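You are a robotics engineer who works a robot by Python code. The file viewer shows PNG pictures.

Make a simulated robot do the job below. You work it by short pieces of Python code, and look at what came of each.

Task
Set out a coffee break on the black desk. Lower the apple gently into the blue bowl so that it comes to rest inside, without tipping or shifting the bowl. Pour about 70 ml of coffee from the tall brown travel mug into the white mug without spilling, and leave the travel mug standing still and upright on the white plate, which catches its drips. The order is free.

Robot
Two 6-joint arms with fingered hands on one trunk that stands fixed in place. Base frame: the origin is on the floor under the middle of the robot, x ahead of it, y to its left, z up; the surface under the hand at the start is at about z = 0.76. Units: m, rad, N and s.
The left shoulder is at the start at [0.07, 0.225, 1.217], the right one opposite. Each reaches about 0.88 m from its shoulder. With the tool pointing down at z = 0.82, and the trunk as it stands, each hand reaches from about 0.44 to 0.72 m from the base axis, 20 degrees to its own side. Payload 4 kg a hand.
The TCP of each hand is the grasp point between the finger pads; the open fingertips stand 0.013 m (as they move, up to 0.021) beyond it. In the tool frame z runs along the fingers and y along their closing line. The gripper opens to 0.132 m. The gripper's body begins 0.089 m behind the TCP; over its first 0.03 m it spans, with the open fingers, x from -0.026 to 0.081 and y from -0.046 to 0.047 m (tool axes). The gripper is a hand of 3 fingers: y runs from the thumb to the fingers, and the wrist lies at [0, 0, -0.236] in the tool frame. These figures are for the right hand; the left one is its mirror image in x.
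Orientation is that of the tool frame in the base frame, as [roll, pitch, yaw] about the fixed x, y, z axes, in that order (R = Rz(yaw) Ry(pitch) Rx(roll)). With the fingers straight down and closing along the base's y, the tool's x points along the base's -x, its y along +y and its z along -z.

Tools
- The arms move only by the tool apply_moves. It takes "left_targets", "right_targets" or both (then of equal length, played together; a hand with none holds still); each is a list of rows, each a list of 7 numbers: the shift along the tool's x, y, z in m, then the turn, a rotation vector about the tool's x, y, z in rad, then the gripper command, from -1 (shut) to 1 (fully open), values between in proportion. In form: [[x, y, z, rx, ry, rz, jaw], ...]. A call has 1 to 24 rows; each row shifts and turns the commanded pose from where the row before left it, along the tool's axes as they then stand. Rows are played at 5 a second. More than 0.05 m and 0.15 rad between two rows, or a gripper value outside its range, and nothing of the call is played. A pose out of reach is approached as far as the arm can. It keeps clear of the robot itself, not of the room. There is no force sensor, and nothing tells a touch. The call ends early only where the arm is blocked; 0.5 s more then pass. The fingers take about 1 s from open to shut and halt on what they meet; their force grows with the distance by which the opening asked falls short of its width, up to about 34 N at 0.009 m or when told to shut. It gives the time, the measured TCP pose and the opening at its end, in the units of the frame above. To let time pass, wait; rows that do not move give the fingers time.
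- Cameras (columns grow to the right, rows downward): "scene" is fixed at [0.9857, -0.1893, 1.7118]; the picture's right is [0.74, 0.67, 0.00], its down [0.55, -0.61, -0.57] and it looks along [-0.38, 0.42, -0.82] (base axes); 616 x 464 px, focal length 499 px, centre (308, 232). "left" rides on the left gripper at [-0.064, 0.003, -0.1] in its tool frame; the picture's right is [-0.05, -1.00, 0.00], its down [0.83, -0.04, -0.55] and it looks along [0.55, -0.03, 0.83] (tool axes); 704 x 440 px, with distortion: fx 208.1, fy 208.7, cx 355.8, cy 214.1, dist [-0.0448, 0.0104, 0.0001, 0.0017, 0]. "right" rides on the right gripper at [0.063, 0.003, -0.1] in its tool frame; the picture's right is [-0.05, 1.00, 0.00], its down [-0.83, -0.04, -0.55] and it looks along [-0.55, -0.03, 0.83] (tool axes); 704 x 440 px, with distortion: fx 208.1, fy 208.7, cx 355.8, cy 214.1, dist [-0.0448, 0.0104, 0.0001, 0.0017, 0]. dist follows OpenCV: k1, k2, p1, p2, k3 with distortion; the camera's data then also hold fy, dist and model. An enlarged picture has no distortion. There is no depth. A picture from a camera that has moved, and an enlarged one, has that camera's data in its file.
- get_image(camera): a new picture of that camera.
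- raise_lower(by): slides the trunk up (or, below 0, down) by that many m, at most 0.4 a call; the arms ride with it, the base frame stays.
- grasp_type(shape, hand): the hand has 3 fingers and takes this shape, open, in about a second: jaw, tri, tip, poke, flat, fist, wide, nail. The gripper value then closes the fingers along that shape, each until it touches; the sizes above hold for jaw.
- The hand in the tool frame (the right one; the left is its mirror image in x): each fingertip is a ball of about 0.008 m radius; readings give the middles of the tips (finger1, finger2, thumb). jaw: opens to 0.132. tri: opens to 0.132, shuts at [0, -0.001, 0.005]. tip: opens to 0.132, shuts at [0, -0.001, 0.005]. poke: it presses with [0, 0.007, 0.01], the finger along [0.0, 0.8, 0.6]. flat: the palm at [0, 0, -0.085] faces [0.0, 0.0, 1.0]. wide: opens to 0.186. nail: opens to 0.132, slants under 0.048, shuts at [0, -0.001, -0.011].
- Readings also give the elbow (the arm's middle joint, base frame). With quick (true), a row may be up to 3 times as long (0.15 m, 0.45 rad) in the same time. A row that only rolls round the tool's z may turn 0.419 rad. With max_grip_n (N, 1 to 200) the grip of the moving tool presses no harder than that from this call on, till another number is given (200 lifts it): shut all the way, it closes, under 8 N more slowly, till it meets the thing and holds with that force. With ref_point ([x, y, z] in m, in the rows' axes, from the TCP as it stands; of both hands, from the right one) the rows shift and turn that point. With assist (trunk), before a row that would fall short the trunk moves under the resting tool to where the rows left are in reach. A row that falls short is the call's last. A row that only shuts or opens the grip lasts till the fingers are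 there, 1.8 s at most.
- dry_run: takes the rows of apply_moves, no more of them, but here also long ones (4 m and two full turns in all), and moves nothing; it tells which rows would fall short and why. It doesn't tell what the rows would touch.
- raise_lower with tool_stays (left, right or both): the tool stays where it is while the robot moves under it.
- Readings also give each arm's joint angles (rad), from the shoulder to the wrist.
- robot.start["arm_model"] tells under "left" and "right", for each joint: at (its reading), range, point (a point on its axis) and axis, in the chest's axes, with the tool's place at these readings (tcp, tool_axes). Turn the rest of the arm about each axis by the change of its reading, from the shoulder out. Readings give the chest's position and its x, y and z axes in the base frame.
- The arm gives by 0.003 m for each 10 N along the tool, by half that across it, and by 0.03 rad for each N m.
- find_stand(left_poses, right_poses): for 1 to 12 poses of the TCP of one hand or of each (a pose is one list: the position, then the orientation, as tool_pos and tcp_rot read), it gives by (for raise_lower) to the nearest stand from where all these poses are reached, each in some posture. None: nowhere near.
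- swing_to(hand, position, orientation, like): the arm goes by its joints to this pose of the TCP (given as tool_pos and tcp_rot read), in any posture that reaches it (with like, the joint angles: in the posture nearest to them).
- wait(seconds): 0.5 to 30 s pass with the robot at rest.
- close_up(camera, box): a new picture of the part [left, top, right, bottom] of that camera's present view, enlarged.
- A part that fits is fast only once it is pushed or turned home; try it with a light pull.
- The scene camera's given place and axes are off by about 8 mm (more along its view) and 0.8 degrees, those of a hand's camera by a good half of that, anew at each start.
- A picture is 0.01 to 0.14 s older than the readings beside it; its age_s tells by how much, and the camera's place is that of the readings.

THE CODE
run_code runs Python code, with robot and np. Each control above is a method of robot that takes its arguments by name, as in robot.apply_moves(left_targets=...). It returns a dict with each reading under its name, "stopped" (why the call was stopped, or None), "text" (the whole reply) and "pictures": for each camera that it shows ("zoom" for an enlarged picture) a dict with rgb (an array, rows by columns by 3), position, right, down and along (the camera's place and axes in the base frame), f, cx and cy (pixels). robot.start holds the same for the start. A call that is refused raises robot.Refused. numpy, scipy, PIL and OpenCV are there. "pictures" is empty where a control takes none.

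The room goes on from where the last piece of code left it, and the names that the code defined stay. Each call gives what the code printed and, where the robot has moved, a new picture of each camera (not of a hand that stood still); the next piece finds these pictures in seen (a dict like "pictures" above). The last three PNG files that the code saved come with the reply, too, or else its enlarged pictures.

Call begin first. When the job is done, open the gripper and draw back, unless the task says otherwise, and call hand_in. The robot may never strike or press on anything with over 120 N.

Request:
begin()

```text
The code runs in /workdir/runs/start0.
clock: 0.0
left_tool_pos: [0.5467, 0.224, 1.126]
left_tcp_rot: [3.142, -0.003, 3.141]
left_finger_gap: 0.1318
left_shape: jaw
left_fingertips: [[-0.0115, 0.074, 0.0048], [0.0119, 0.0739, 0.0048], [0.0002, -0.0751, 0.0037]]
left_joint angles: [2.724, 0.0, 0.0, 1.653, 0.0, -1.054, 1.571]
left_elbow: [0.2282, 0.2246, 1.4998]
right_tool_pos: [0.6583, -0.2247, 0.9393]
right_tcp_rot: [3.141, -0.001, 3.14]
right_finger_gap: 0.1319
right_shape: jaw
right_fingertips: [[0.0121, 0.0732, 0.0051], [-0.0123, 0.0741, 0.0045], [-0.0003, -0.0752, 0.004]]
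right_joint angles: [2.098, 0.0, 0.0, 1.168, 0.0, -0.915, -1.571]
right_elbow: [0.3629, -0.2253, 1.3565]
trunk travel left (down, up): [-0.75, 0.09]
chest position: [0.0239, -0.0003, 1.2167]
chest axes: [[0.9998, 0.0, -0.0192], [0.0, 1.0, 0.0], [0.0192, 0.0, 0.9998]]
at 0 s; pictures: scene, right, left
```

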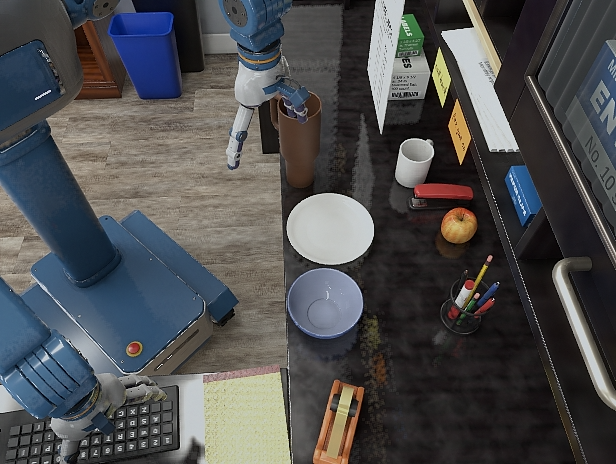

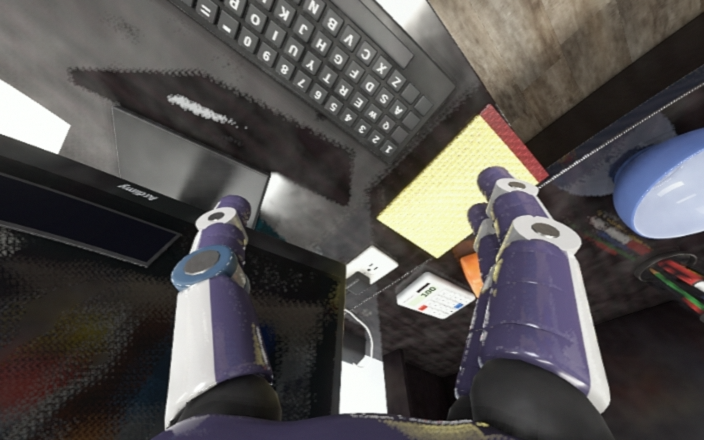

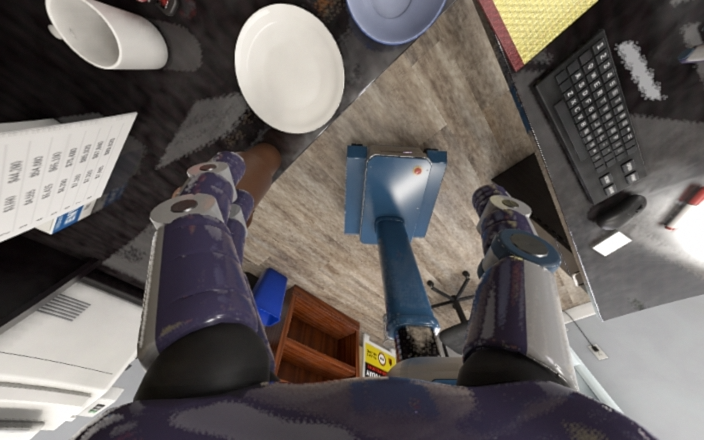

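```python
import json
def show(d):
    for k,v in d.items():
        if k=='pictures':
            for c,p in v.items(): print(c,{a:(b if a!='rgb' else b.shape) for a,b in p.items()})
        elif k!='text': print(k,v)
show(robot.start)
print([m for m in dir(robot) if not m.startswith('_')])
a=robot.close_up(camera='scene',box=[240,60,400,220])
b=robot.close_up(camera='scene',box=[370,110,510,250])
c=robot.close_up(camera='scene',box=[260,180,420,350])
show(c)
```

```text
stopped None
clock 0.0
left_tool_pos [0.5467, 0.224, 1.126]
left_tcp_rot [3.142, -0.003, 3.141]
left_finger_gap 0.1318
left_shape jaw
left_fingertips [[-0.0115, 0.074, 0.0048], [0.0119, 0.0739, 0.0048], [0.0002, -0.0751, 0.0037]]
left_joint angles [2.724, 0.0, 0.0, 1.653, 0.0, -1.054, 1.571]
left_elbow [0.2282, 0.2246, 1.4998]
right_tool_pos [0.6583, -0.2247, 0.9393]
right_tcp_rot [3.141, -0.001, 3.14]
right_finger_gap 0.1319
right_shape jaw
right_fingertips [[0.0121, 0.0732, 0.0051], [-0.0123, 0.0741, 0.0045], [-0.0003, -0.0752, 0.004]]
right_joint angles [2.098, 0.0, 0.0, 1.168, 0.0, -0.915, -1.571]
right_elbow [0.3629, -0.2253, 1.3565]
trunk travel left (down, up) [-0.75, 0.09]
chest position [0.0239, -0.0003, 1.2167]
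chest axes [[0.9998, 0.0, -0.0192], [0.0, 1.0, 0.0], [0.0192, 0.0, 0.9998]]
scene {'position': array([ 0.9857, -0.1893,  1.7118]), 'right': array([0.7411, 0.6714, 0.    ]), 'down': array([ 0.5521, -0.6094, -0.569 ]), 'along': array([-0.382 ,  0.4217, -0.8223]), 'f': 498.9, 'cx': 308.0, 'cy': 232.0, 'age_s': 0.093, 'rgb': (464, 616, 3)}
right {'position': array([ 0.5958, -0.2209,  1.0386]), 'right': array([5.120e-02, 9.986e-01, 2.000e-04]), 'down': array([ 0.8314, -0.0427,  0.554 ]), 'along': array([ 0.5533, -0.0282, -0.8325]), 'f': 208.1, 'cx': 355.8, 'cy': 214.1, 'fy': 208.7, 'dist': array([-0.0448,  0.0104,  0.0001,  0.0017,  0.    ]), 'model': 'radial', 'age_s': 0.037, 'rgb': (440, 704, 3)}
left {'position': array([0.6104, 0.2287, 1.2285]), 'right': array([ 5.270e-02, -9.987e-01, -5.000e-04]), 'down': array([-0.8289, -0.0441,  0.5578]), 'along': array([-0.557, -0.029, -0.83 ]), 'f': 208.1, 'cx': 355.8, 'cy': 214.1, 'fy': 208.7, 'dist': array([-0.0448,  0.0104,  0.0001,  0.0017,  0.    ]), 'model': 'radial', 'age_s': 0.024, 'rgb': (440, 704, 3)}
arm_model {'left': {'at': [2.72463, 0.0, 0.0, 1.65352, 0.0, -1.05348, 1.5708], 'range': [[-1.15192, 2.96706], [-0.40143, 2.56563], [0.0, 0.0], [0.03491, 2.51327], [-2.86234, 2.86234], [-2.00713, 2.00713], [-3.00197, 3.00197]], 'point': [[0.0466, 0.155, 0.0013], [0.0466, 0.225, 0.0013], [0.0841, 0.225, 0.0906], [0.1992, 0.225, 0.2871], [0.3032, 0.225, 0.2668], [0.4946, 0.225, 0.167], [0.4966, 0.225, 0.1121]], 'axis': [[0.0, -1.0, 0.0], [-0.922, 0.0, 0.3873], [0.0, 0.0, 0.0], [0.0, 1.0, 0.0], [-0.8868, 0.0, 0.4621], [0.0, -1.0, 0.0], [-0.037, 0.0, 0.9993]], 'slides': [False, False, False, False, False, False, False], 'tcp': [0.5033, 0.225, -0.0692], 'tool_axes': [[-0.9993, 0.0, -0.037], [0.0, 1.0, 0.0], [0.037, 0.0, -0.9993]]}, 'right':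 {'at': [2.09876, 0.0, 0.0, 1.1671, 0.0, -0.91455, -1.5708], 'range': [[-1.15192, 2.96706], [-0.40143, 2.56563], [0.0, 0.0], [0.03491, 2.51327], [-2.86234, 2.86234], [-2.00713, 2.00713], [-3.00197, 3.00197]], 'point': [[0.0466, -0.155, 0.0013], [0.0466, -0.225, 0.0013], [0.1293, -0.225, 0.0517], [0.3377, -0.225, 0.1435], [0.4378, -0.225, 0.1089], [0.6135, -0.225, -0.0165], [0.6155, -0.225, -0.0715]], 'axis': [[0.0, -1.0, 0.0], [0.5202, 0.0, -0.854], [0.0, 0.0, 0.0], [0.0, 1.0, 0.0], [0.8139, 0.0, -0.581], [0.0, -1.0, 0.0], [0.0363, 0.0, -0.9993]], 'slides': [False, False, False, False, False, False, False], 'tcp': [0.6221, -0.225, -0.2527], 'tool_axes': [[-0.9993, 0.0, -0.0363], [0.0, 1.0, 0.0], [0.0363, 0.0, -0.9993]]}}
['Refused', 'start']
stopped None
2.73 times; it has an f, cx and cy of its own 
zoom {'position': array([ 0.9857, -0.1893,  1.7118]), 'right': array([0.7411, 0.6714, 0.    ]), 'down': array([ 0.5521, -0.6094, -0.569 ]), 'along': array([-0.382 ,  0.4217, -0.8223]), 'f': 1361.7, 'cx': 220.7, 'cy': 141.9, 'age_s': 0.093, 'rgb': (464, 616, 3)}
at 0 s; pictures: 002_zoom.png, 003_zoom.png, 004_zoom.png
```

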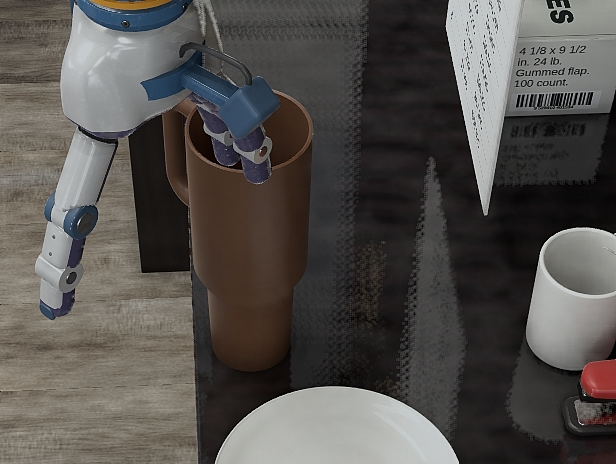

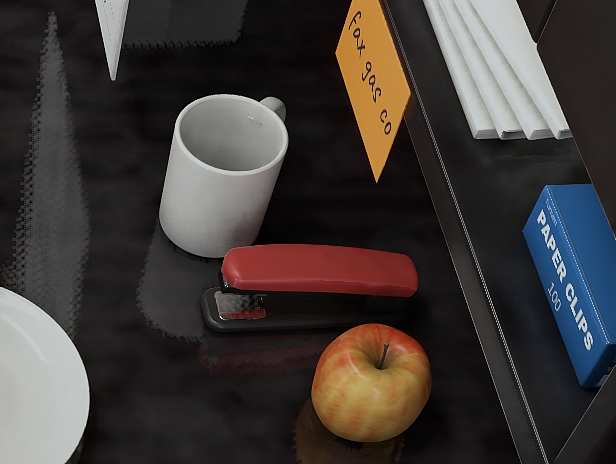

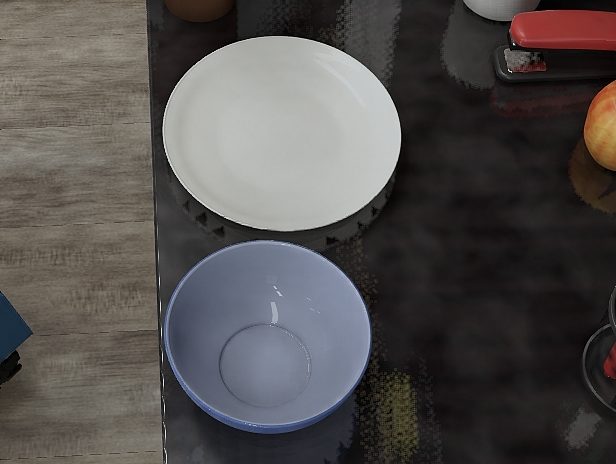

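```python
import cv2
from PIL import Image, ImageDraw
from scipy.spatial.transform import Rotation as Rot
from scipy.optimize import least_squares
np.set_printoptions(precision=4,suppress=True,linewidth=160)
def ray(p,u,v):
    if 'dist' in p and p['dist'] is not None:
        K=np.array([[p['f'],0,p['cx']],[0,p.get('fy',p['f']),p['cy']],[0,0,1.]])
        x,y=cv2.undistortPoints(np.array([[[u,v]]],float),K,np.array(p['dist'],float))[0,0]
    else:
        x=(u-p['cx'])/p['f'];y=(v-p['cy'])/p['f']
    d=np.array(p['along'])+x*np.array(p['right'])+y*np.array(p['down'])
    return np.array(p['position'],float),d/np.linalg.norm(d)
def onz(p,u,v,z):
    o,d=ray(p,u,v);return o+d*(z-o[2])/d[2]
def proj(p,X):
    X=np.atleast_2d(X)-np.array(p['position'])
    c=np.stack([X@p['right'],X@p['down'],X@p['along']],1)
    x=c[:,0]/c[:,2];y=c[:,1]/c[:,2]
    if 'dist' in p and p['dist'] is not None:
        k1,k2,p1,p2,k3=p['dist'];r2=x*x+y*y;f=1+k1*r2+k2*r2*r2+k3*r2**3
        x,y=x*f+2*p1*x*y+p2*(r2+2*x*x),y*f+p1*(r2+2*y*y)+2*p2*x*y
    return np.stack([p['cx']+p['f']*x,p['cy']+p.get('fy',p['f'])*y],1)
def tri(obs):
    A=np.zeros((3,3));b=np.zeros(3)
    for p,u,v in obs:
        o,d=ray(p,u,v);M=np.eye(3)-np.outer(d,d);A+=M;b+=M@o
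    X=np.linalg.solve(A,b)
    return X,[np.linalg.norm(np.cross(X-ray(p,u,v)[0],ray(p,u,v)[1])) for p,u,v in obs]
S0=robot.start['pictures']['scene'];L0=robot.start['pictures']['left'];R0=robot.start['pictures']['right']
for n,u,v,z in [('tm base',300,178,.76),('tm rim',299,105,1.0),('plate',330,228,.78),('bowl',325,301,.83),('mug base',411,175,.76),('mug rim',416,150,.855),('apple',459,226,.80),('stapler',440,198,.78),('pens',461,313,.8),('edge1',285,150,.76),('edge2',291,450,.76),('sign',381,133,.76),('hutch',490,190,1.0)]:
    print(n,onz(S0,u,v,z))
print('plate',tri([(S0,330,228),(L0,290,66)]))
print('mug rim',tri([(S0,416,150),(L0,84,30)]))
print('sign corner',tri([(S0,381,133),(L0,137,112)]))
Image.fromarray(S0['rgb']).resize((1232,928),Image.LANCZOS).save('s.png')
Image.fromarray(L0['rgb']).resize((1408,880),Image.LANCZOS).save('l.png')
```

```text
tm base [0.4181 0.4074 0.76  ]
tm rim [0.4226 0.404  1.    ]
plate [0.5826 0.3305 0.78  ]
bowl [0.7113 0.1633 0.83  ]
mug base [0.6186 0.6024 0.76  ]
mug rim [0.6185 0.5951 0.855 ]
apple [0.802  0.5176 0.8   ]
stapler [0.7199 0.5729 0.78  ]
pens [0.9208 0.3377 0.8   ]
edge1 [0.3237 0.4518 0.76  ]
edge2 [ 0.8382 -0.0715  0.76  ]
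sign [0.4717 0.6706 0.76  ]
hutch [0.8404 0.4706 1.    ]
plate (array([0.6108, 0.3198, 0.8284]), [np.float64(0.01718825210452201), np.float64(0.017188252104522055)])
mug rim (array([0.6431, 0.5443, 0.9167]), [np.float64(0.004192874862819388), np.float64(0.00419287486281984)])
sign corner (array([0.5594, 0.5247, 0.9247]), [np.float64(0.002215879831274047), np.float64(0.0022158798312740696)])
at 0 s; pictures: s.png, l.png
```

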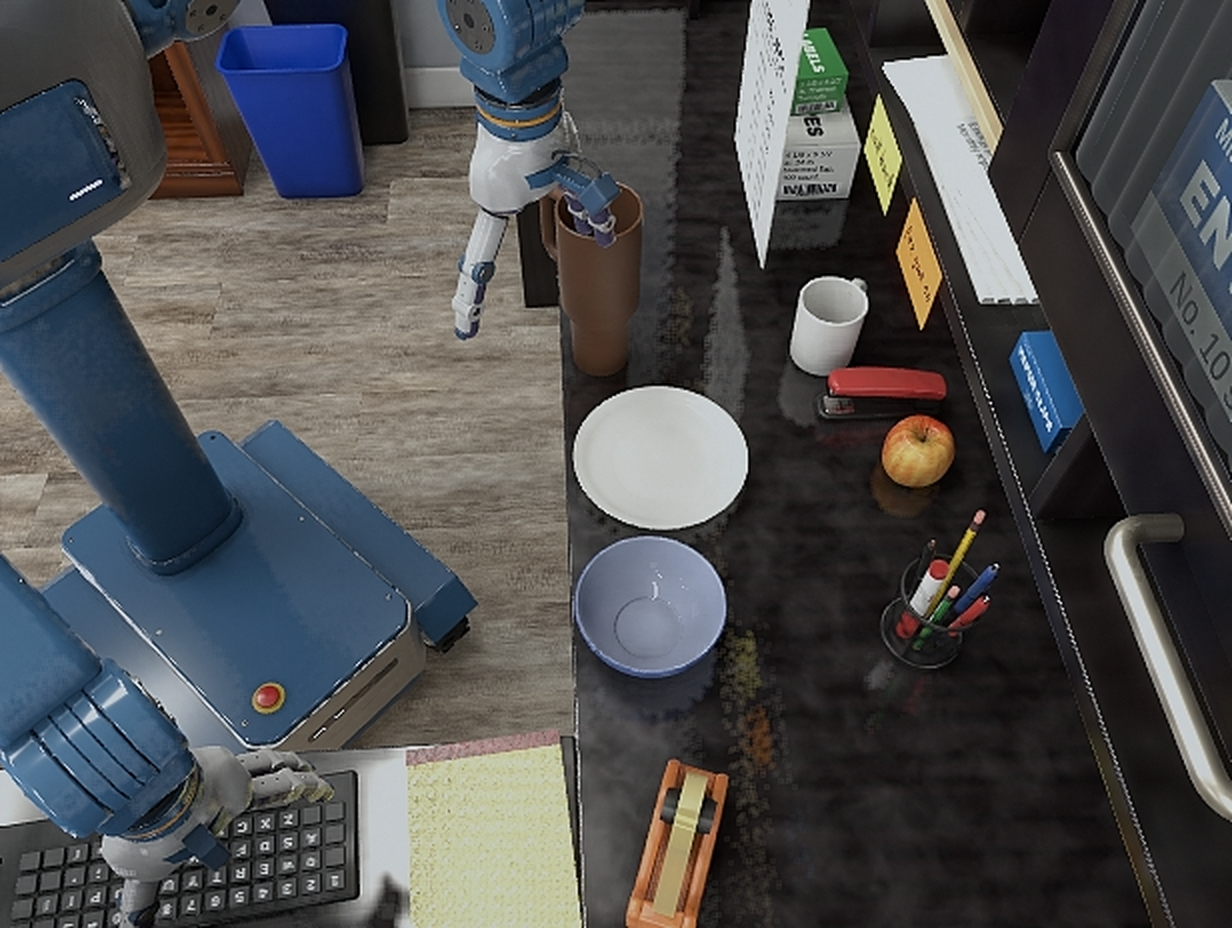

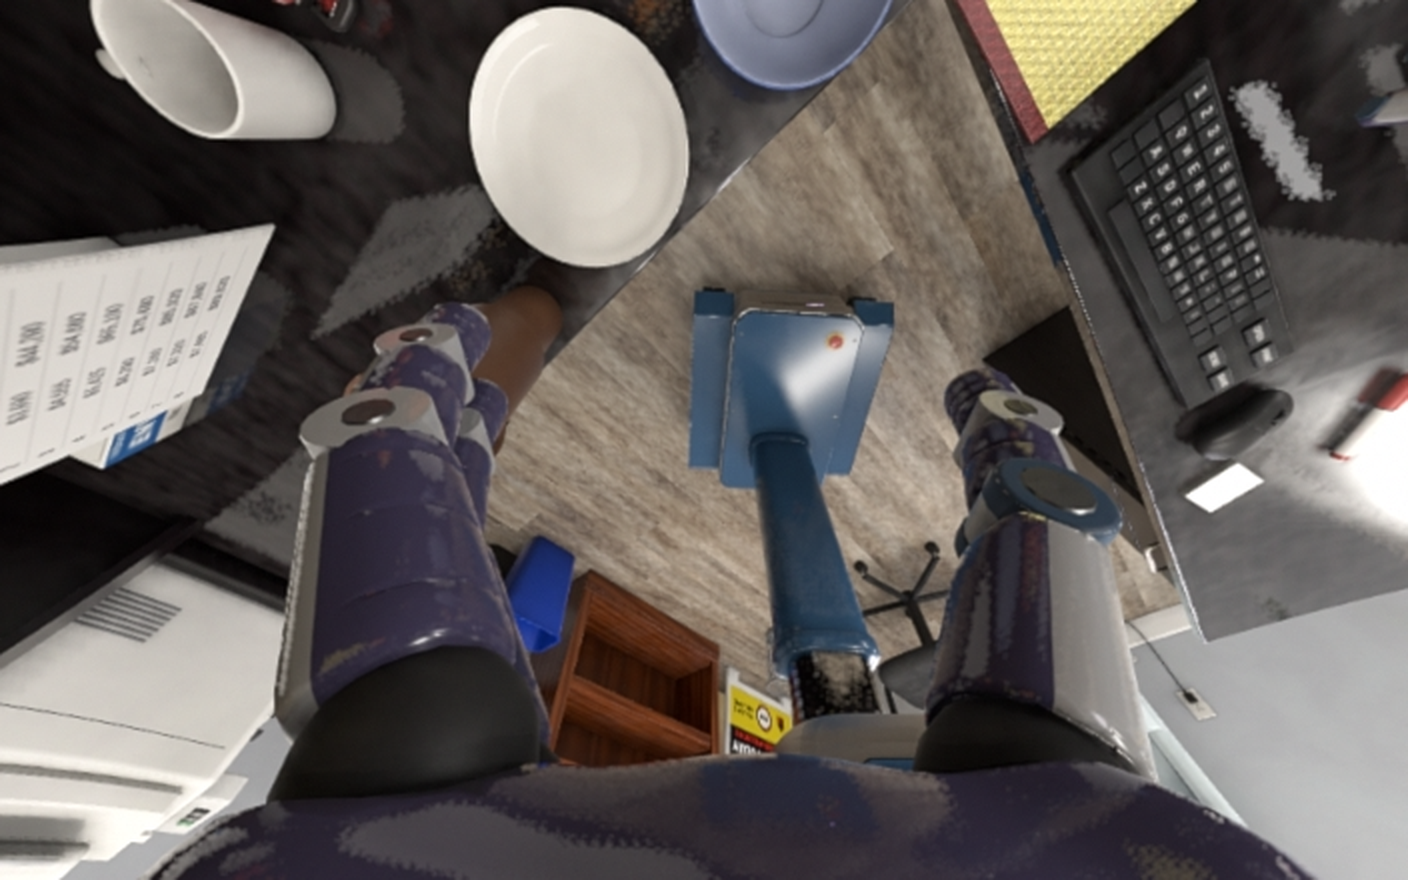

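```python
AM=robot.start['arm_model']
def chestT(r):
    T=np.eye(4);T[:3,:3]=np.array(r['chest axes']).T;T[:3,3]=r['chest position'];return T
def fk(hand,q,C,pts=False):
    m=AM[hand];T=np.eye(4);P=[]
    for i in range(7):
        a=np.array(m['axis'][i]);p=np.array(m['point'][i])
        P.append((C@T@np.r_[p,1])[:3])
        if np.linalg.norm(a)<.5: continue
        R=Rot.from_rotvec(a/np.linalg.norm(a)*(q[i]-m['at'][i])).as_matrix()
        D=np.eye(4);D[:3,:3]=R;D[:3,3]=p-R@p;T=T@D
    E=np.eye(4);E[:3,:3]=np.array(m['tool_axes']).T;E[:3,3]=m['tcp']
    return (C@T@E,np.array(P)) if pts else C@T@E
r=robot.start
C=chestT(r)
for h in ['left','right']:
    T,P=fk(h,r[h+'_joint angles'],C,True);print(T,P,Rot.from_matrix(T[:3,:3]).as_euler('xyz'))
z1=robot.close_up(camera='left',box=[20,0,200,112])
z2=robot.close_up(camera='left',box=[220,0,460,150])
z3=robot.close_up(camera='scene',box=[340,0,616,208])
show(z1);show(z2)
```

```text
[[-0.9998 -0.0002  0.0172  0.5258]
 [-0.0002  1.     -0.      0.2247]
 [-0.0172 -0.     -0.9998  1.1377]
 [ 0.      0.      0.      1.    ]] [[0.0705 0.1547 1.2171]
 [0.0705 0.2247 1.2171]
 [0.1098 0.2247 1.3056]
 [0.2288 0.2247 1.4998]
 [0.3323 0.2247 1.4775]
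 [0.5218 0.2247 1.374 ]
 [0.5227 0.2247 1.3191]] [-3.1416  0.0172 -3.1414]
[[-0.9998 -0.0002  0.015   0.6404]
 [-0.0002  1.     -0.     -0.2253]
 [-0.015  -0.     -0.9998  0.9514]
 [ 0.      0.      0.      1.    ]] [[ 0.0705 -0.1553  1.2171]
 [ 0.0705 -0.2253  1.2171]
 [ 0.1542 -0.2253  1.2658]
 [ 0.3644 -0.2253  1.3535]
 [ 0.4637 -0.2253  1.3168]
 [ 0.6368 -0.2253  1.1877]
 [ 0.6376 -0.2253  1.1327]] [-3.1416  0.015  -3.1414]
stopped None
3.69 times; it has an f, cx and cy of its own 
zoom {'position': array([0.6104, 0.2287, 1.2285]), 'right': array([ 0.0527, -0.9987, -0.0005]), 'down': array([-0.8289, -0.0441,  0.5578]), 'along': array([-0.557, -0.029, -0.83 ]), 'f': 767.0, 'cx': 1299.2, 'cy': 828.9, 'age_s': 0.024, 'rgb': (442, 704, 3)}
stopped None
2.76 times; it has an f, cx and cy of its own 
zoom {'position': array([0.6104, 0.2287, 1.2285]), 'right': array([ 0.0527, -0.9987, -0.0005]), 'down': array([-0.8289, -0.0441,  0.5578]), 'along': array([-0.557, -0.029, -0.83 ]), 'f': 573.9, 'cx': 400.4, 'cy': 618.6, 'age_s': 0.024, 'rgb': (442, 704, 3)}
at 0 s; pictures: 005_zoom.png, 006_zoom.png, 007_zoom.png
```

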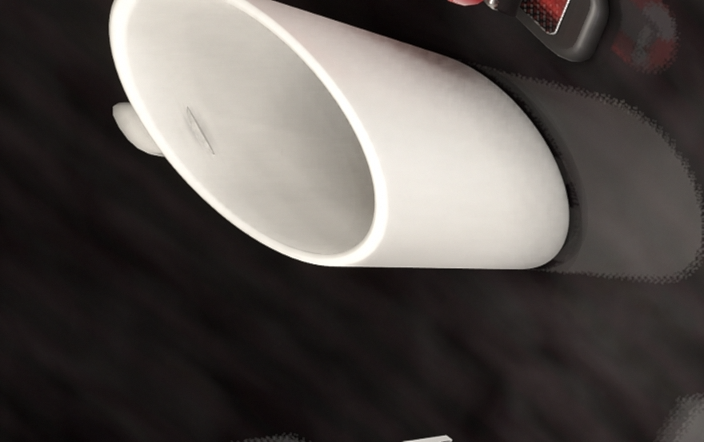

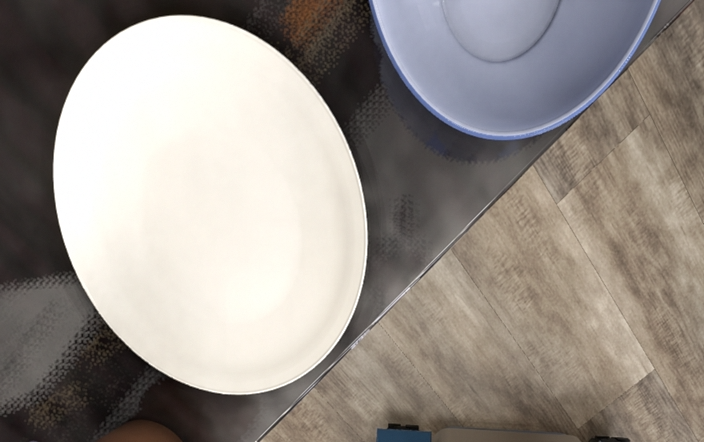

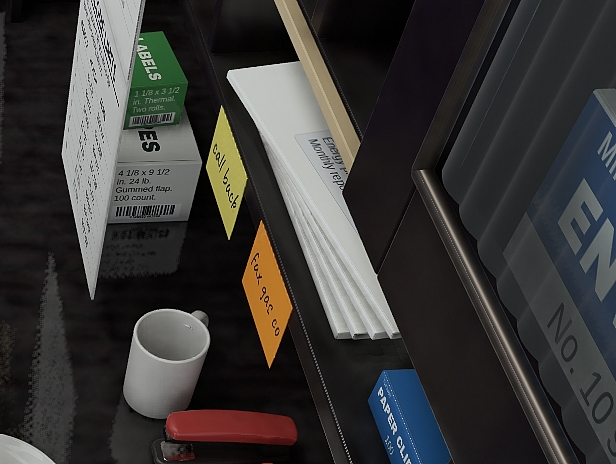

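```python
def fitcirc(obs,x0,fixz=None):
    # obs: list of (pic, pts Nx2); horizontal circle
    def res(x):
        z=x[2] if fixz is None else fixz
        out=[]
        for p,pts in obs:
            P=np.array([onz(p,u,v,z) for u,v in pts])
            out+=list((np.hypot(P[:,0]-x[0],P[:,1]-x[1])-x[3])/np.sqrt(len(pts)))
        return out
    s=least_squares(res,x0);return s.x,np.sqrt(2*s.cost/len(obs))
def contour(p,seed,th=150,n=60):
    g=p['rgb'].min(2);m=(g>th).astype(np.uint8)
    m=cv2.morphologyEx(m,cv2.MORPH_OPEN,np.ones((3,3),np.uint8))
    k,l=cv2.connectedComponents(m);mm=(l==l[seed[1],seed[0]]).astype(np.uint8)
    cs,_=cv2.findContours(mm,cv2.RETR_EXTERNAL,cv2.CHAIN_APPROX_NONE);c=max(cs,key=len)[:,0,:].astype(float)
    return c[::max(1,len(c)//n)]
Za,Zb,Zc=[x['pictures']['zoom'] for x in (a,b,c)]
Z1,Z2,Z3=[x['pictures']['zoom'] for x in (z1,z2,z3)]
pc1=contour(Zc,(280,130),130);pc2=contour(Z2,(200,200),170)
print('plate',fitcirc([(Zc,pc1),(Z2,pc2)],[.6,.32,.8,.1]))
for o in [(Zc,pc1),(Z2,pc2)]: print(fitcirc([o],[.6,.32,.8,.1],fixz=.8))
b1=[(164,335),(175,287),(210,254),(262,240),(320,254),(358,291),(372,340),(355,388),(315,418),(268,427),(215,412),(178,377)]
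b2=[(370,0),(382,55),(415,105),(460,133),(503,139),(550,130),(595,102),(635,55),(660,0)]
print('bowl',fitcirc([(Zc,b1),(Z2,b2)],[.7,.16,.85,.08]))
m1=[(174,128),(190,102),(225,94),(262,103),(288,135),(276,164),(240,176),(197,163)]
m2=[(110,10),(118,70),(162,155),(230,220),(285,256),(335,266),(375,250),(388,205),(370,140),(320,65),(250,0)]
print('mug',fitcirc([(Zb,m1),(Z1,m2)],[.62,.58,.88,.04]))
print('edge', [onz(Z2,u,v,.8) for u,v in [(260,438),(530,165),(690,5)]],[onz(Zc,u,v,.8) for u,v in [(147,5),(156,240),(165,460)]])
print('stapler corner',tri([(Zb,208,329),(Z1,575,60)]))
```

```text
plate (array([0.5958, 0.3351, 0.7951, 0.0977]), np.float64(0.00934380465256709))
(array([0.5896, 0.3216, 0.8   , 0.0972]), np.float64(0.0004187597696470502))
(array([0.6044, 0.3442, 0.8   , 0.0947]), np.float64(0.0003143520274617989))
bowl (array([0.7165, 0.1725, 0.8248, 0.0713]), np.float64(0.007726970698167996))
mug (array([0.6423, 0.5534, 0.9067, 0.0363]), np.float64(0.004046704013498926))
edge [array([0.4787, 0.3264, 0.8   ]), array([0.6475, 0.1546, 0.8   ]), array([0.7173, 0.0828, 0.8   ])] [array([0.4165, 0.343 , 0.8   ]), array([0.5871, 0.176 , 0.8   ]), array([0.7152, 0.0511, 0.8   ])]
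stapler corner (array([0.6815, 0.5245, 0.7705]), [np.float64(0.016658921627967525), np.float64(0.016658921627967487)])
at 0 s; pictures: none, as the robot has not moved
```

```python
last=dict(robot.start); LOG=[]; VIEWS=[]
grip={'left':1.0,'right':1.0}
def pose(h,r=None):
    r=r or last
    return np.array(r[h+'_tool_pos'],float),Rot.from_euler('xyz',r[h+'_tcp_rot']).as_matrix()
def upd(r):
    global last
    last={**last,**{k:v for k,v in r.items()}};LOG.append({k:v for k,v in last.items() if k not in('pictures','text')});return r
def st(h='left'):
    p,R=pose(h)
    print(h,'t',last['clock'],'pos',p,'x',R[:,0],'y',R[:,1],'z',R[:,2],'gap',last[h+'_finger_gap'],'q',last[h+'_joint angles'],'elb',last[h+'_elbow'],'chest',last['chest position'],'stopped',last['stopped'])
def rows_between(p0,R0,p1,R1,g,step=.03,rstep=.1,n=None,ease=False):
    rv=Rot.from_matrix(R0.T@R1).as_rotvec()
    if n is None: n=max(1,int(np.ceil(max(np.linalg.norm(p1-p0)/step,np.linalg.norm(rv)/rstep)*(1.5 if ease else 1))))
    s=np.linspace(0,1,n+1)
    if ease: s=3*s**2-2*s**3
    return rows_path([(p0+(p1-p0)*t,R0@Rot.from_rotvec(rv*t).as_matrix()) for t in s],g)
def rows_path(ps,g):
    return [list(map(float,np.r_[Ra.T@(pb-pa),Rot.from_matrix(Ra.T@Rb).as_rotvec(),g])) for (pa,Ra),(pb,Rb) in zip(ps[:-1],ps[1:])]
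def play(h,rows,**kw):
    for i in range(0,len(rows),24):
        r=upd(robot.apply_moves(**{h+'_targets':rows[i:i+24]},**kw))
        if r['stopped']: print('STOPPED',r['stopped'],r['text'][:600]);return r
    return r
def goto(h,p1=None,R1=None,g=None,step=.03,rstep=.1,n=None,ease=False,**kw):
    p0,R0=pose(h)
    p1=p0 if p1 is None else np.array(p1,float);R1=R0 if R1 is None else R1
    if g is not None: grip[h]=g
    return play(h,rows_between(p0,R0,p1,R1,grip[h],step,rstep,n,ease),**kw)
def Rz(a): return Rot.from_euler('z',a,degrees=True).as_matrix()
def snap(cam): 
    r=robot.get_image(camera=cam);p=r['pictures'][cam];VIEWS.append((cam,p));return p
def zoom(cam,box): return robot.close_up(camera=cam,box=list(map(int,box)))['pictures']['zoom']
def save(p,name,s=2): 
    im=Image.fromarray(p['rgb'] if isinstance(p,dict) else p);im.resize((int(im.width*s),int(im.height*s)),Image.LANCZOS).save(name)
p,R=pose('left')
rows=rows_between(p,R,p,Rz(-135)@R,1,rstep=.14)
print(robot.dry_run(left_targets=rows)['text'])
r=play('left',rows);print(r['text']);st()
T=fk('left',last['left_joint angles'],chestT(last));print(T)
```

```text
every row is in reach
left fingertips at the last pose, as now bent (base frame): [[0.588, 0.164, 1.122], [0.605, 0.181, 1.123], [0.492, 0.278, 1.123]]
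clock: 4.4
left_tool_pos: [0.5457, 0.2247, 1.1273]
left_tcp_rot: [3.138, -0.006, 0.786]
left_finger_gap: 0.1318
left_shape: jaw
left_fingertips: [[-0.0115, 0.074, 0.0048], [0.0119, 0.0739, 0.0048], [0.0002, -0.0751, 0.0037]]
left_joint angles: [2.737, -0.003, 0.0, 1.672, 0.0, -1.04, -0.782]
left_elbow: [0.2239, 0.2256, 1.5018]
right_tool_pos: [0.6583, -0.2246, 0.939]
right_tcp_rot: [3.141, -0.003, 3.14]
right_finger_gap: 0.1319
right_shape: jaw
right_fingertips: [[0.0121, 0.0732, 0.0051], [-0.0123, 0.0741, 0.0045], [-0.0003, -0.0752, 0.004]]
right_joint angles: [2.096, 0.0, 0.0, 1.162, 0.0, -0.918, -1.571]
right_elbow: [0.3634, -0.2263, 1.3553]
left joints allow a turn about the tool's z of: [2.094, -3.665]
trunk travel left (down, up): [-0.75, 0.09]
chest position: [0.0238, -0.0003, 1.2167]
chest axes: [[0.9998, 0.0, -0.0192], [0.0, 1.0, 0.0], [0.0192, 0.0, 0.9998]]
left t 4.4 pos [0.5457 0.2247 1.1273] x [0.7067 0.7075 0.006 ] y [ 0.7075 -0.7067  0.0036] z [ 0.0068  0.0017 -1.    ] gap 0.1318 q [2.737, -0.003, 0.0, 1.672, 0.0, -1.04, -0.782] elb [0.2239, 0.2256, 1.5018] chest [0.0238, -0.0003, 1.2167] stopped None
[[ 0.7053  0.7084  0.0252  0.5231]
 [ 0.7086 -0.7056  0.0027  0.2244]
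 [ 0.0197  0.0159 -0.9996  1.138 ]
 [ 0.      0.      0.      1.    ]]
at 4 s; pictures: scene, left
```

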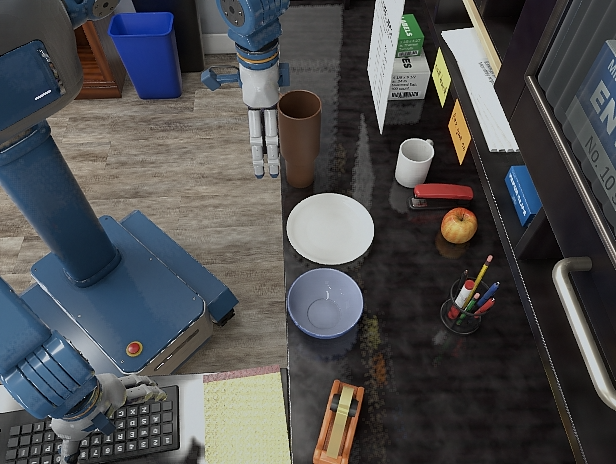

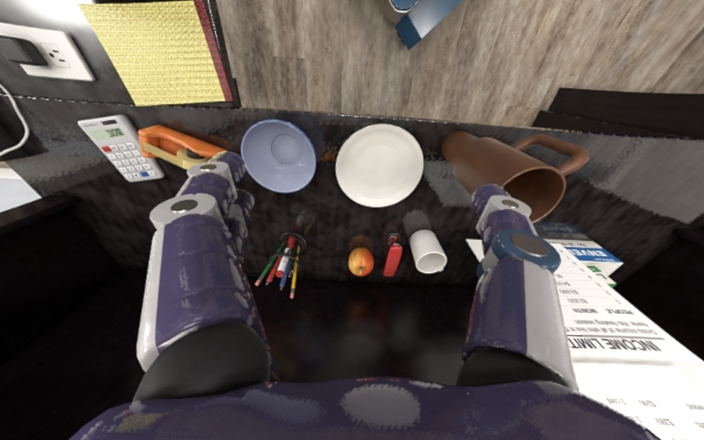

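```python
def tips(h,r=None):
    r=r or last;p,R=pose(h,r);return np.array([p+R@np.array(t) for t in r[h+'_fingertips']])
S1=seen['scene'];L1=seen['left']
print(proj(S1,tips('left')),proj(S1,tips('right')),proj(L1,tips('left')))
Sf=zoom('scene',[215,110,315,185]);print(proj(Sf,tips('left')))
La=zoom('left',[230,105,440,236]);Lb=zoom('left',[330,205,470,293]);Lc=zoom('left',[425,115,605,228])
Sm=zoom('scene',[250,80,350,200])
save(Sf,'a.png',1);save(La,'b.png',1.5);save(Lb,'c.png',1.5)
```

```text
[[272.4656 169.2114]
 [287.3371 168.5475]
 [278.3574 104.5525]] [[164.3695 379.4558]
 [174.6317 389.3742]
 [ 87.6983 460.6476]] [[222.8442 182.3742]
 [234.1476 216.8292]
 [477.5833 212.2486]]
[[354.0096 365.7254]
 [445.6175 361.6354]
 [390.3028 -32.5706]]
at 4 s; pictures: a.png, b.png, c.png
```

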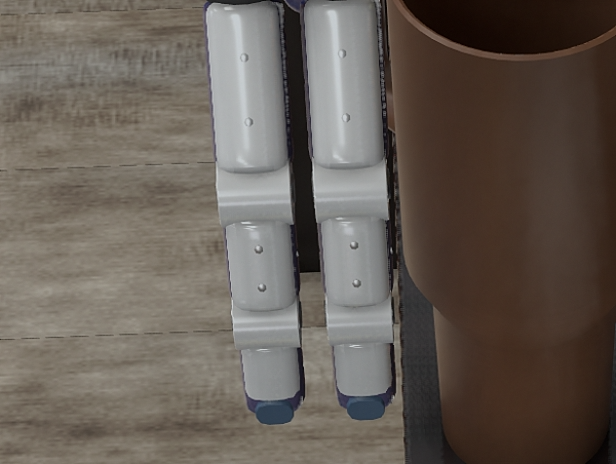

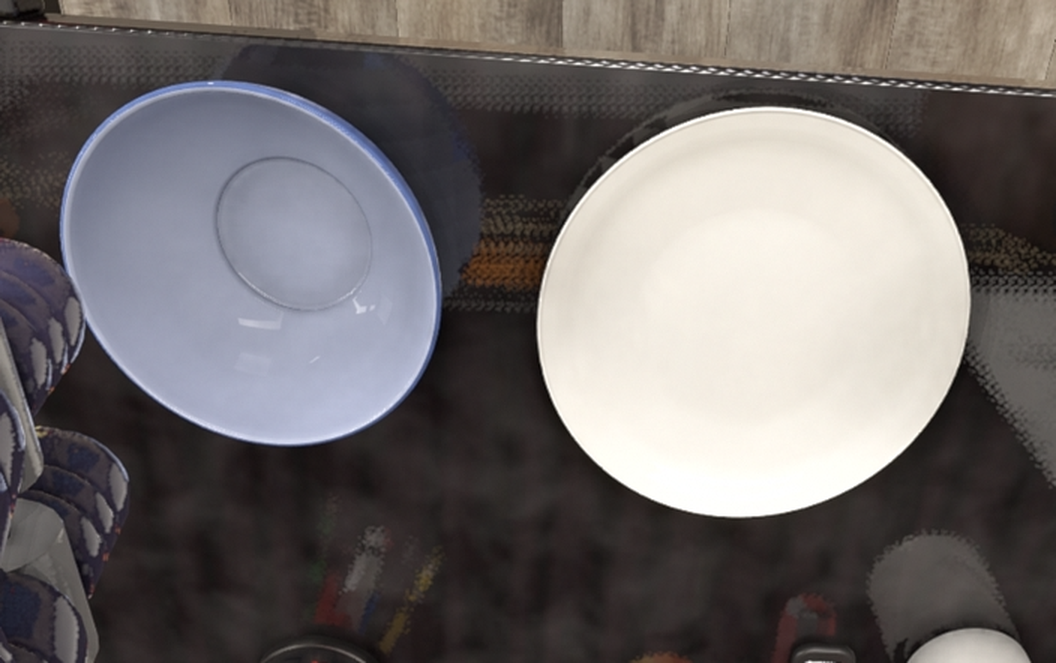

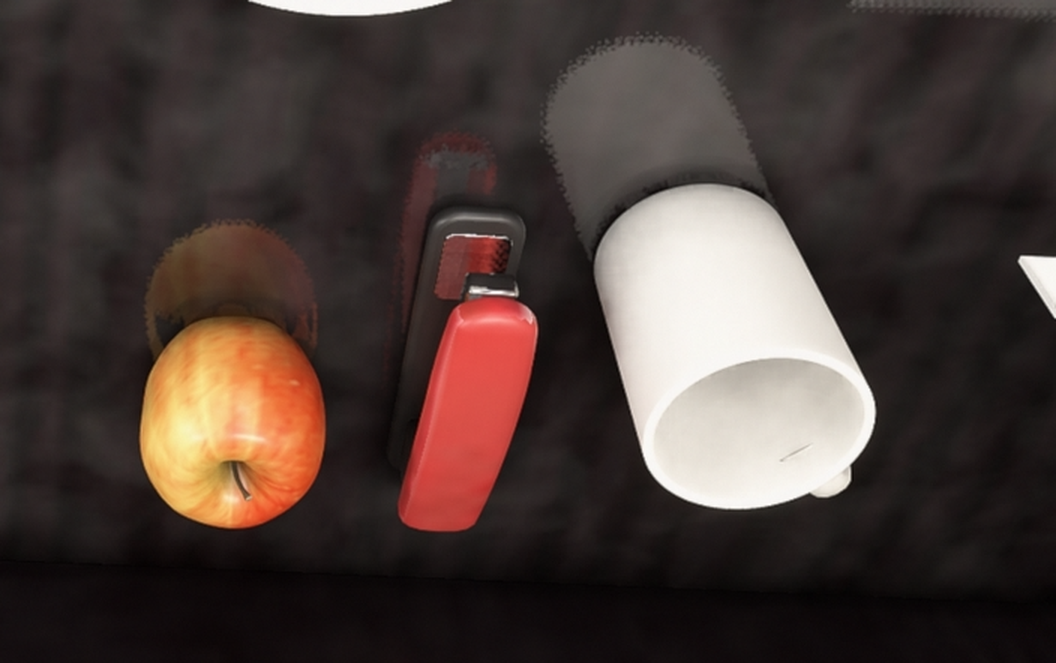

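```python
save(Lc,'a.png',1.5);save(Sm,'b.png',2)
```

```text
at 4 s; pictures: a.png, b.png
```

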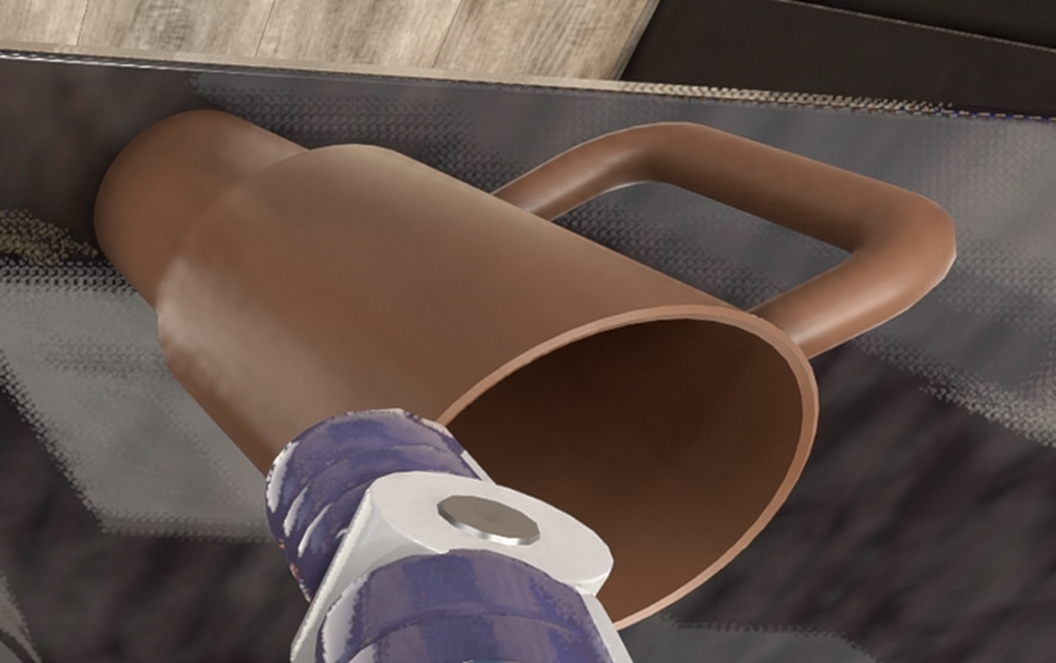

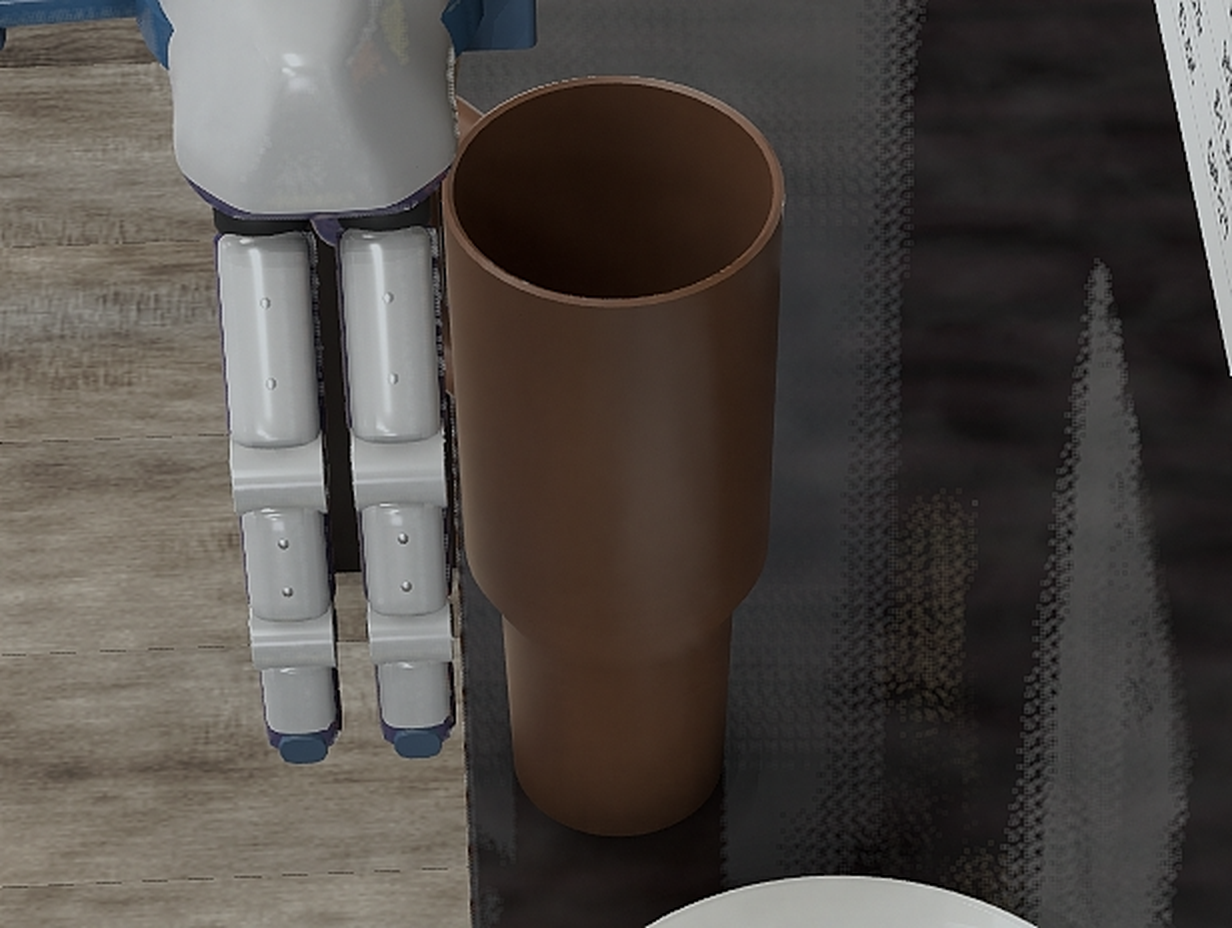

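```python
PICS=[('left',pose('left',robot.start),[L0,Z1,Z2]),('left',pose('left'),[L1,La,Lb,Lc])]
def Rtool(az,tilt,roll=0):
    # z points to azimuth az, tilted 'tilt' deg from straight down; x starts towards az / up
    a=np.radians(az);t=np.radians(tilt);h=np.array([np.cos(a),np.sin(a),0]);u=np.array([0,0,1.])
    z=h*np.sin(t)-u*np.cos(t);x=h*np.cos(t)+u*np.sin(t)
    return np.stack([x,np.cross(z,x),z],1)@Rz(roll)
def dry(h,p1,R1,**k):
    p,R=pose(h);rows=rows_between(p,R,np.array(p1,float),R1,grip[h],**k)
    if len(rows)>24: rows=rows_between(p,R,np.array(p1,float),R1,grip[h],n=24)
    t=robot.dry_run(**{h+'_targets':rows})['text'];print(t);return 'every row is in reach' in t
if dry('left',[0.55,0.26,1.13],Rtool(40,45)):
    goto('left',[0.55,0.26,1.13],Rtool(40,45));st()
    T=fk('left',last['left_joint angles'],chestT(last));print(T)
```

```text
left hand would fall short: row 6, 7, 8 (row 6: the arm would meet the robot's body; short by 0.004 m and 0.105 rad; the last pose is in reach with the trunk moved by -0.45 m; with assist the robot looks for a place from which the rows are in reach)
left fingertips at the last pose, as now bent (base frame): [[0.593, 0.2, 1.118], [0.606, 0.211, 1.135], [0.503, 0.32, 1.127]]
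at 4 s; pictures: scene
```

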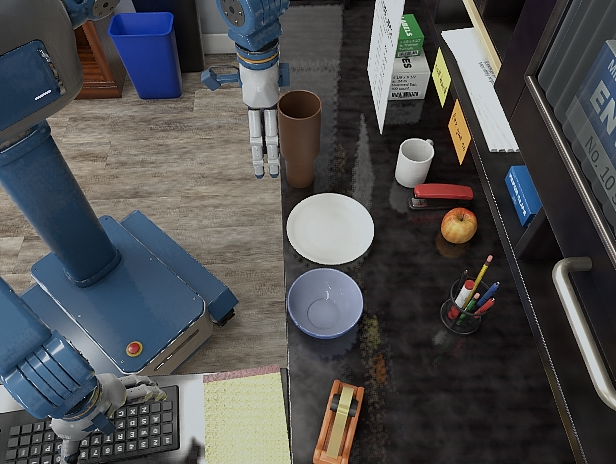

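```python
import copy
AM=copy.deepcopy(robot.start['arm_model'])
for h,sg in (('left',-1),('right',1)):
    m=AM[h];d=np.array(m['axis'][4])*sg*0.0235
    for i in (5,6): m['point'][i]=list(np.array(m['point'][i])+d)
    m['tcp']=list(np.array(m['tcp'])+d)
for r in [robot.start]+LOG:
    for h in ('left','right'):
        T=fk(h,r[h+'_joint angles'],chestT(r));p,R=pose(h,r);print(h,T[:3,3]-p,Rot.from_matrix(T[:3,:3]@R.T).as_rotvec())
IDX=[0,1,3,4,5,6]
def Cz(z=None):
    C=chestT(last)
    if z is not None: C[2,3]=z
    return C
def ik(h,p,R,q0,z=None):
    C=Cz(z);rg=np.array(AM[h]['range'])[IDX]
    def f(x):
        q=np.zeros(7);q[IDX]=x;T=fk(h,q,C)
        return np.r_[T[:3,3]-p,0.2*Rot.from_matrix(T[:3,:3]@R.T).as_rotvec()]
    x0=np.clip(np.array(q0)[IDX],rg[:,0]+1e-3,rg[:,1]-1e-3)
    s=least_squares(f,x0,bounds=(rg[:,0],rg[:,1]),xtol=1e-6,ftol=1e-6,max_nfev=60)
    q=np.zeros(7);q[IDX]=s.x;return q,np.linalg.norm(s.fun)
q,e=ik('left',np.array([0.55,0.26,1.13]),Rtool(40,45),last['left_joint angles']);print(q,e)
dry('left',[0.56,0.30,1.14],Rtool(20,45))
dry('left',[0.60,0.28,1.14],Rtool(20,50))
```

```text
left [-0.0003  0.0007  0.0005] [ 0.0004 -0.0202  0.0008]
right [ 0.0009 -0.0006 -0.0019] [-0.0006 -0.016   0.0018]
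left [-0.002  -0.0003 -0.0007] [ 0.001  -0.0184  0.0016]
right [ 0.002  -0.0007 -0.001 ] [-0.0006 -0.019   0.0018]
[ 2.9524 -0.4014  0.      2.1477 -0.5816 -0.3021 -0.1726] 0.006846740233938049
every row is in reach
left fingertips at the last pose, as now bent (base frame): [[0.579, 0.229, 1.128], [0.595, 0.235, 1.145], [0.536, 0.372, 1.137]]
every row is in reach
left fingertips at the last pose, as now bent (base frame): [[0.62, 0.209, 1.127], [0.635, 0.215, 1.146], [0.576, 0.352, 1.137]]
at 4 s; pictures: scene
```

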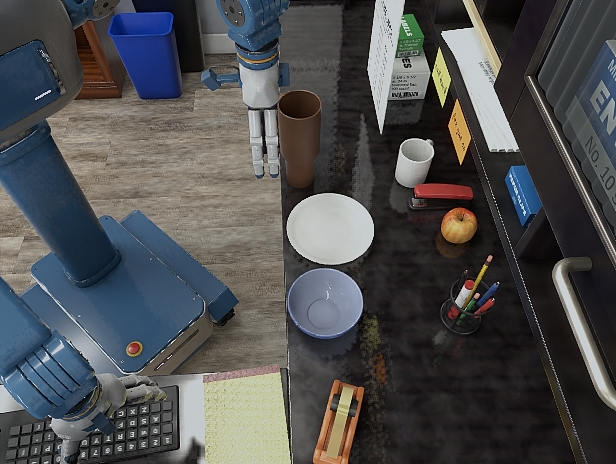

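```python
goto('left',[0.56,0.29,1.14],Rtool(20,48));st()
T=fk('left',last['left_joint angles'],chestT(last));p,R=pose('left');print(T[:3,3]-p,Rot.from_matrix(T[:3,:3]@R.T).as_rotvec())
L2=snap('left')
def bright(p,g=0.55): return (255*(p['rgb']/255.)**g).astype(np.uint8)
save(bright(L2),'a.png',2)
```

```text
left t 7.6 pos [0.5583 0.2918 1.1393] x [0.6358 0.2306 0.7366] y [ 0.3442 -0.9389 -0.0031] z [ 0.6909  0.2555 -0.6763] gap 0.1318 q [3.0, 0.044, 0.0, 2.313, -2.011, -0.314, 0.661] elb [0.1422, 0.2387, 1.5332] chest [0.0238, -0.0005, 1.2166] stopped None
[-0.0069 -0.0019 -0.0085] [ 0.0015 -0.018  -0.0019]
at 8 s; pictures: scene, left, a.png
```

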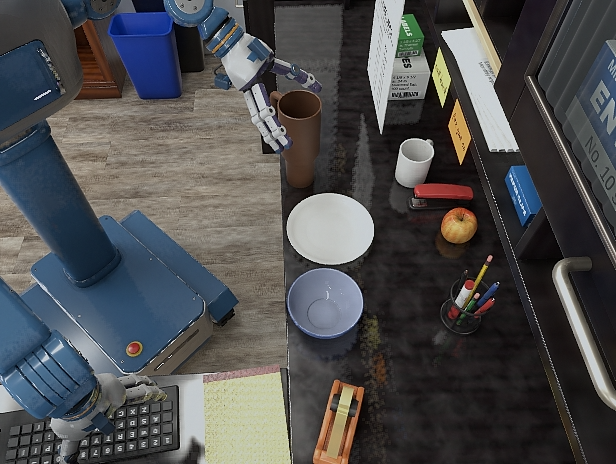

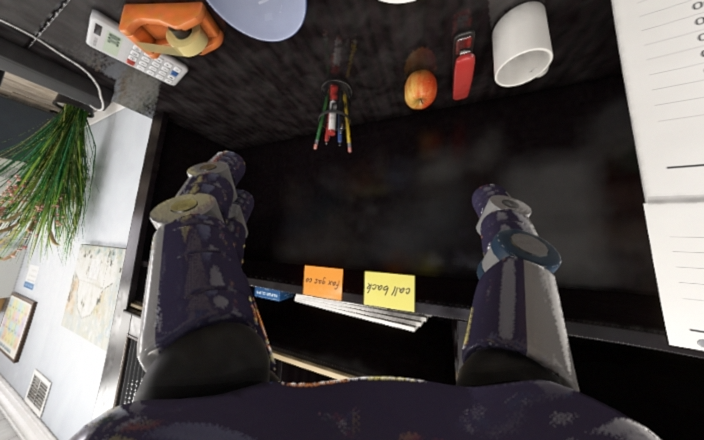

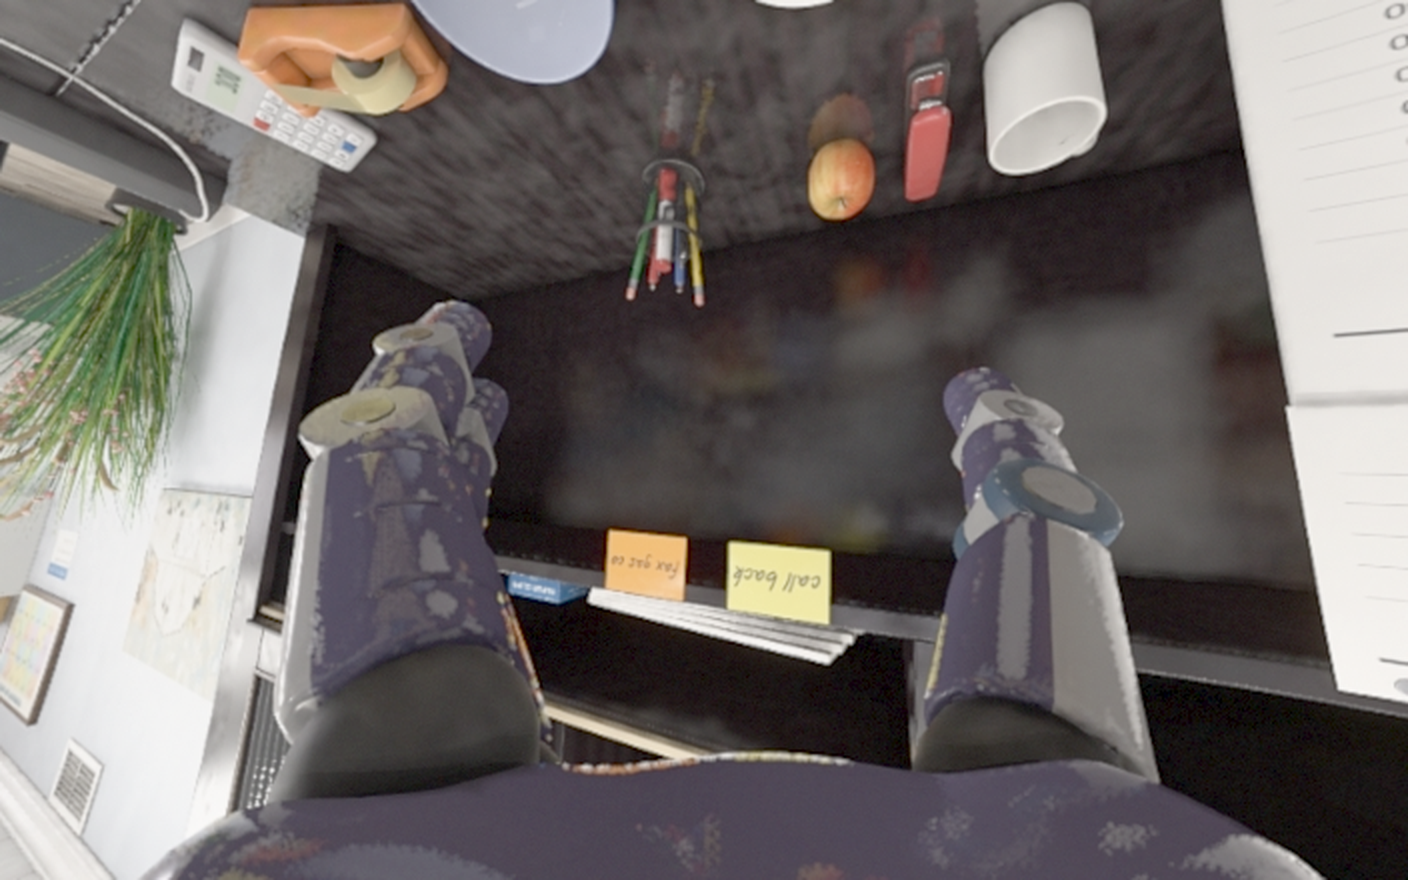

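```python
Ld=zoom('left',[280,240,440,340]);Le=zoom('left',[390,0,570,113])
Sg=zoom('scene',[230,40,350,170]);S2=snap('scene')
PICS.append(('left',pose('left'),[L2,Ld,Le]))
TIP2=tips('left');print(proj(Sg,TIP2))
save(Ld,'a.png',1);save(Le,'b.png',1.5);save(Sg,'c.png',1.5)
```

```text
[[316.2129 373.6433]
 [348.03   355.5775]
 [447.4746 160.746 ]]
at 8 s; pictures: a.png, b.png, c.png
```

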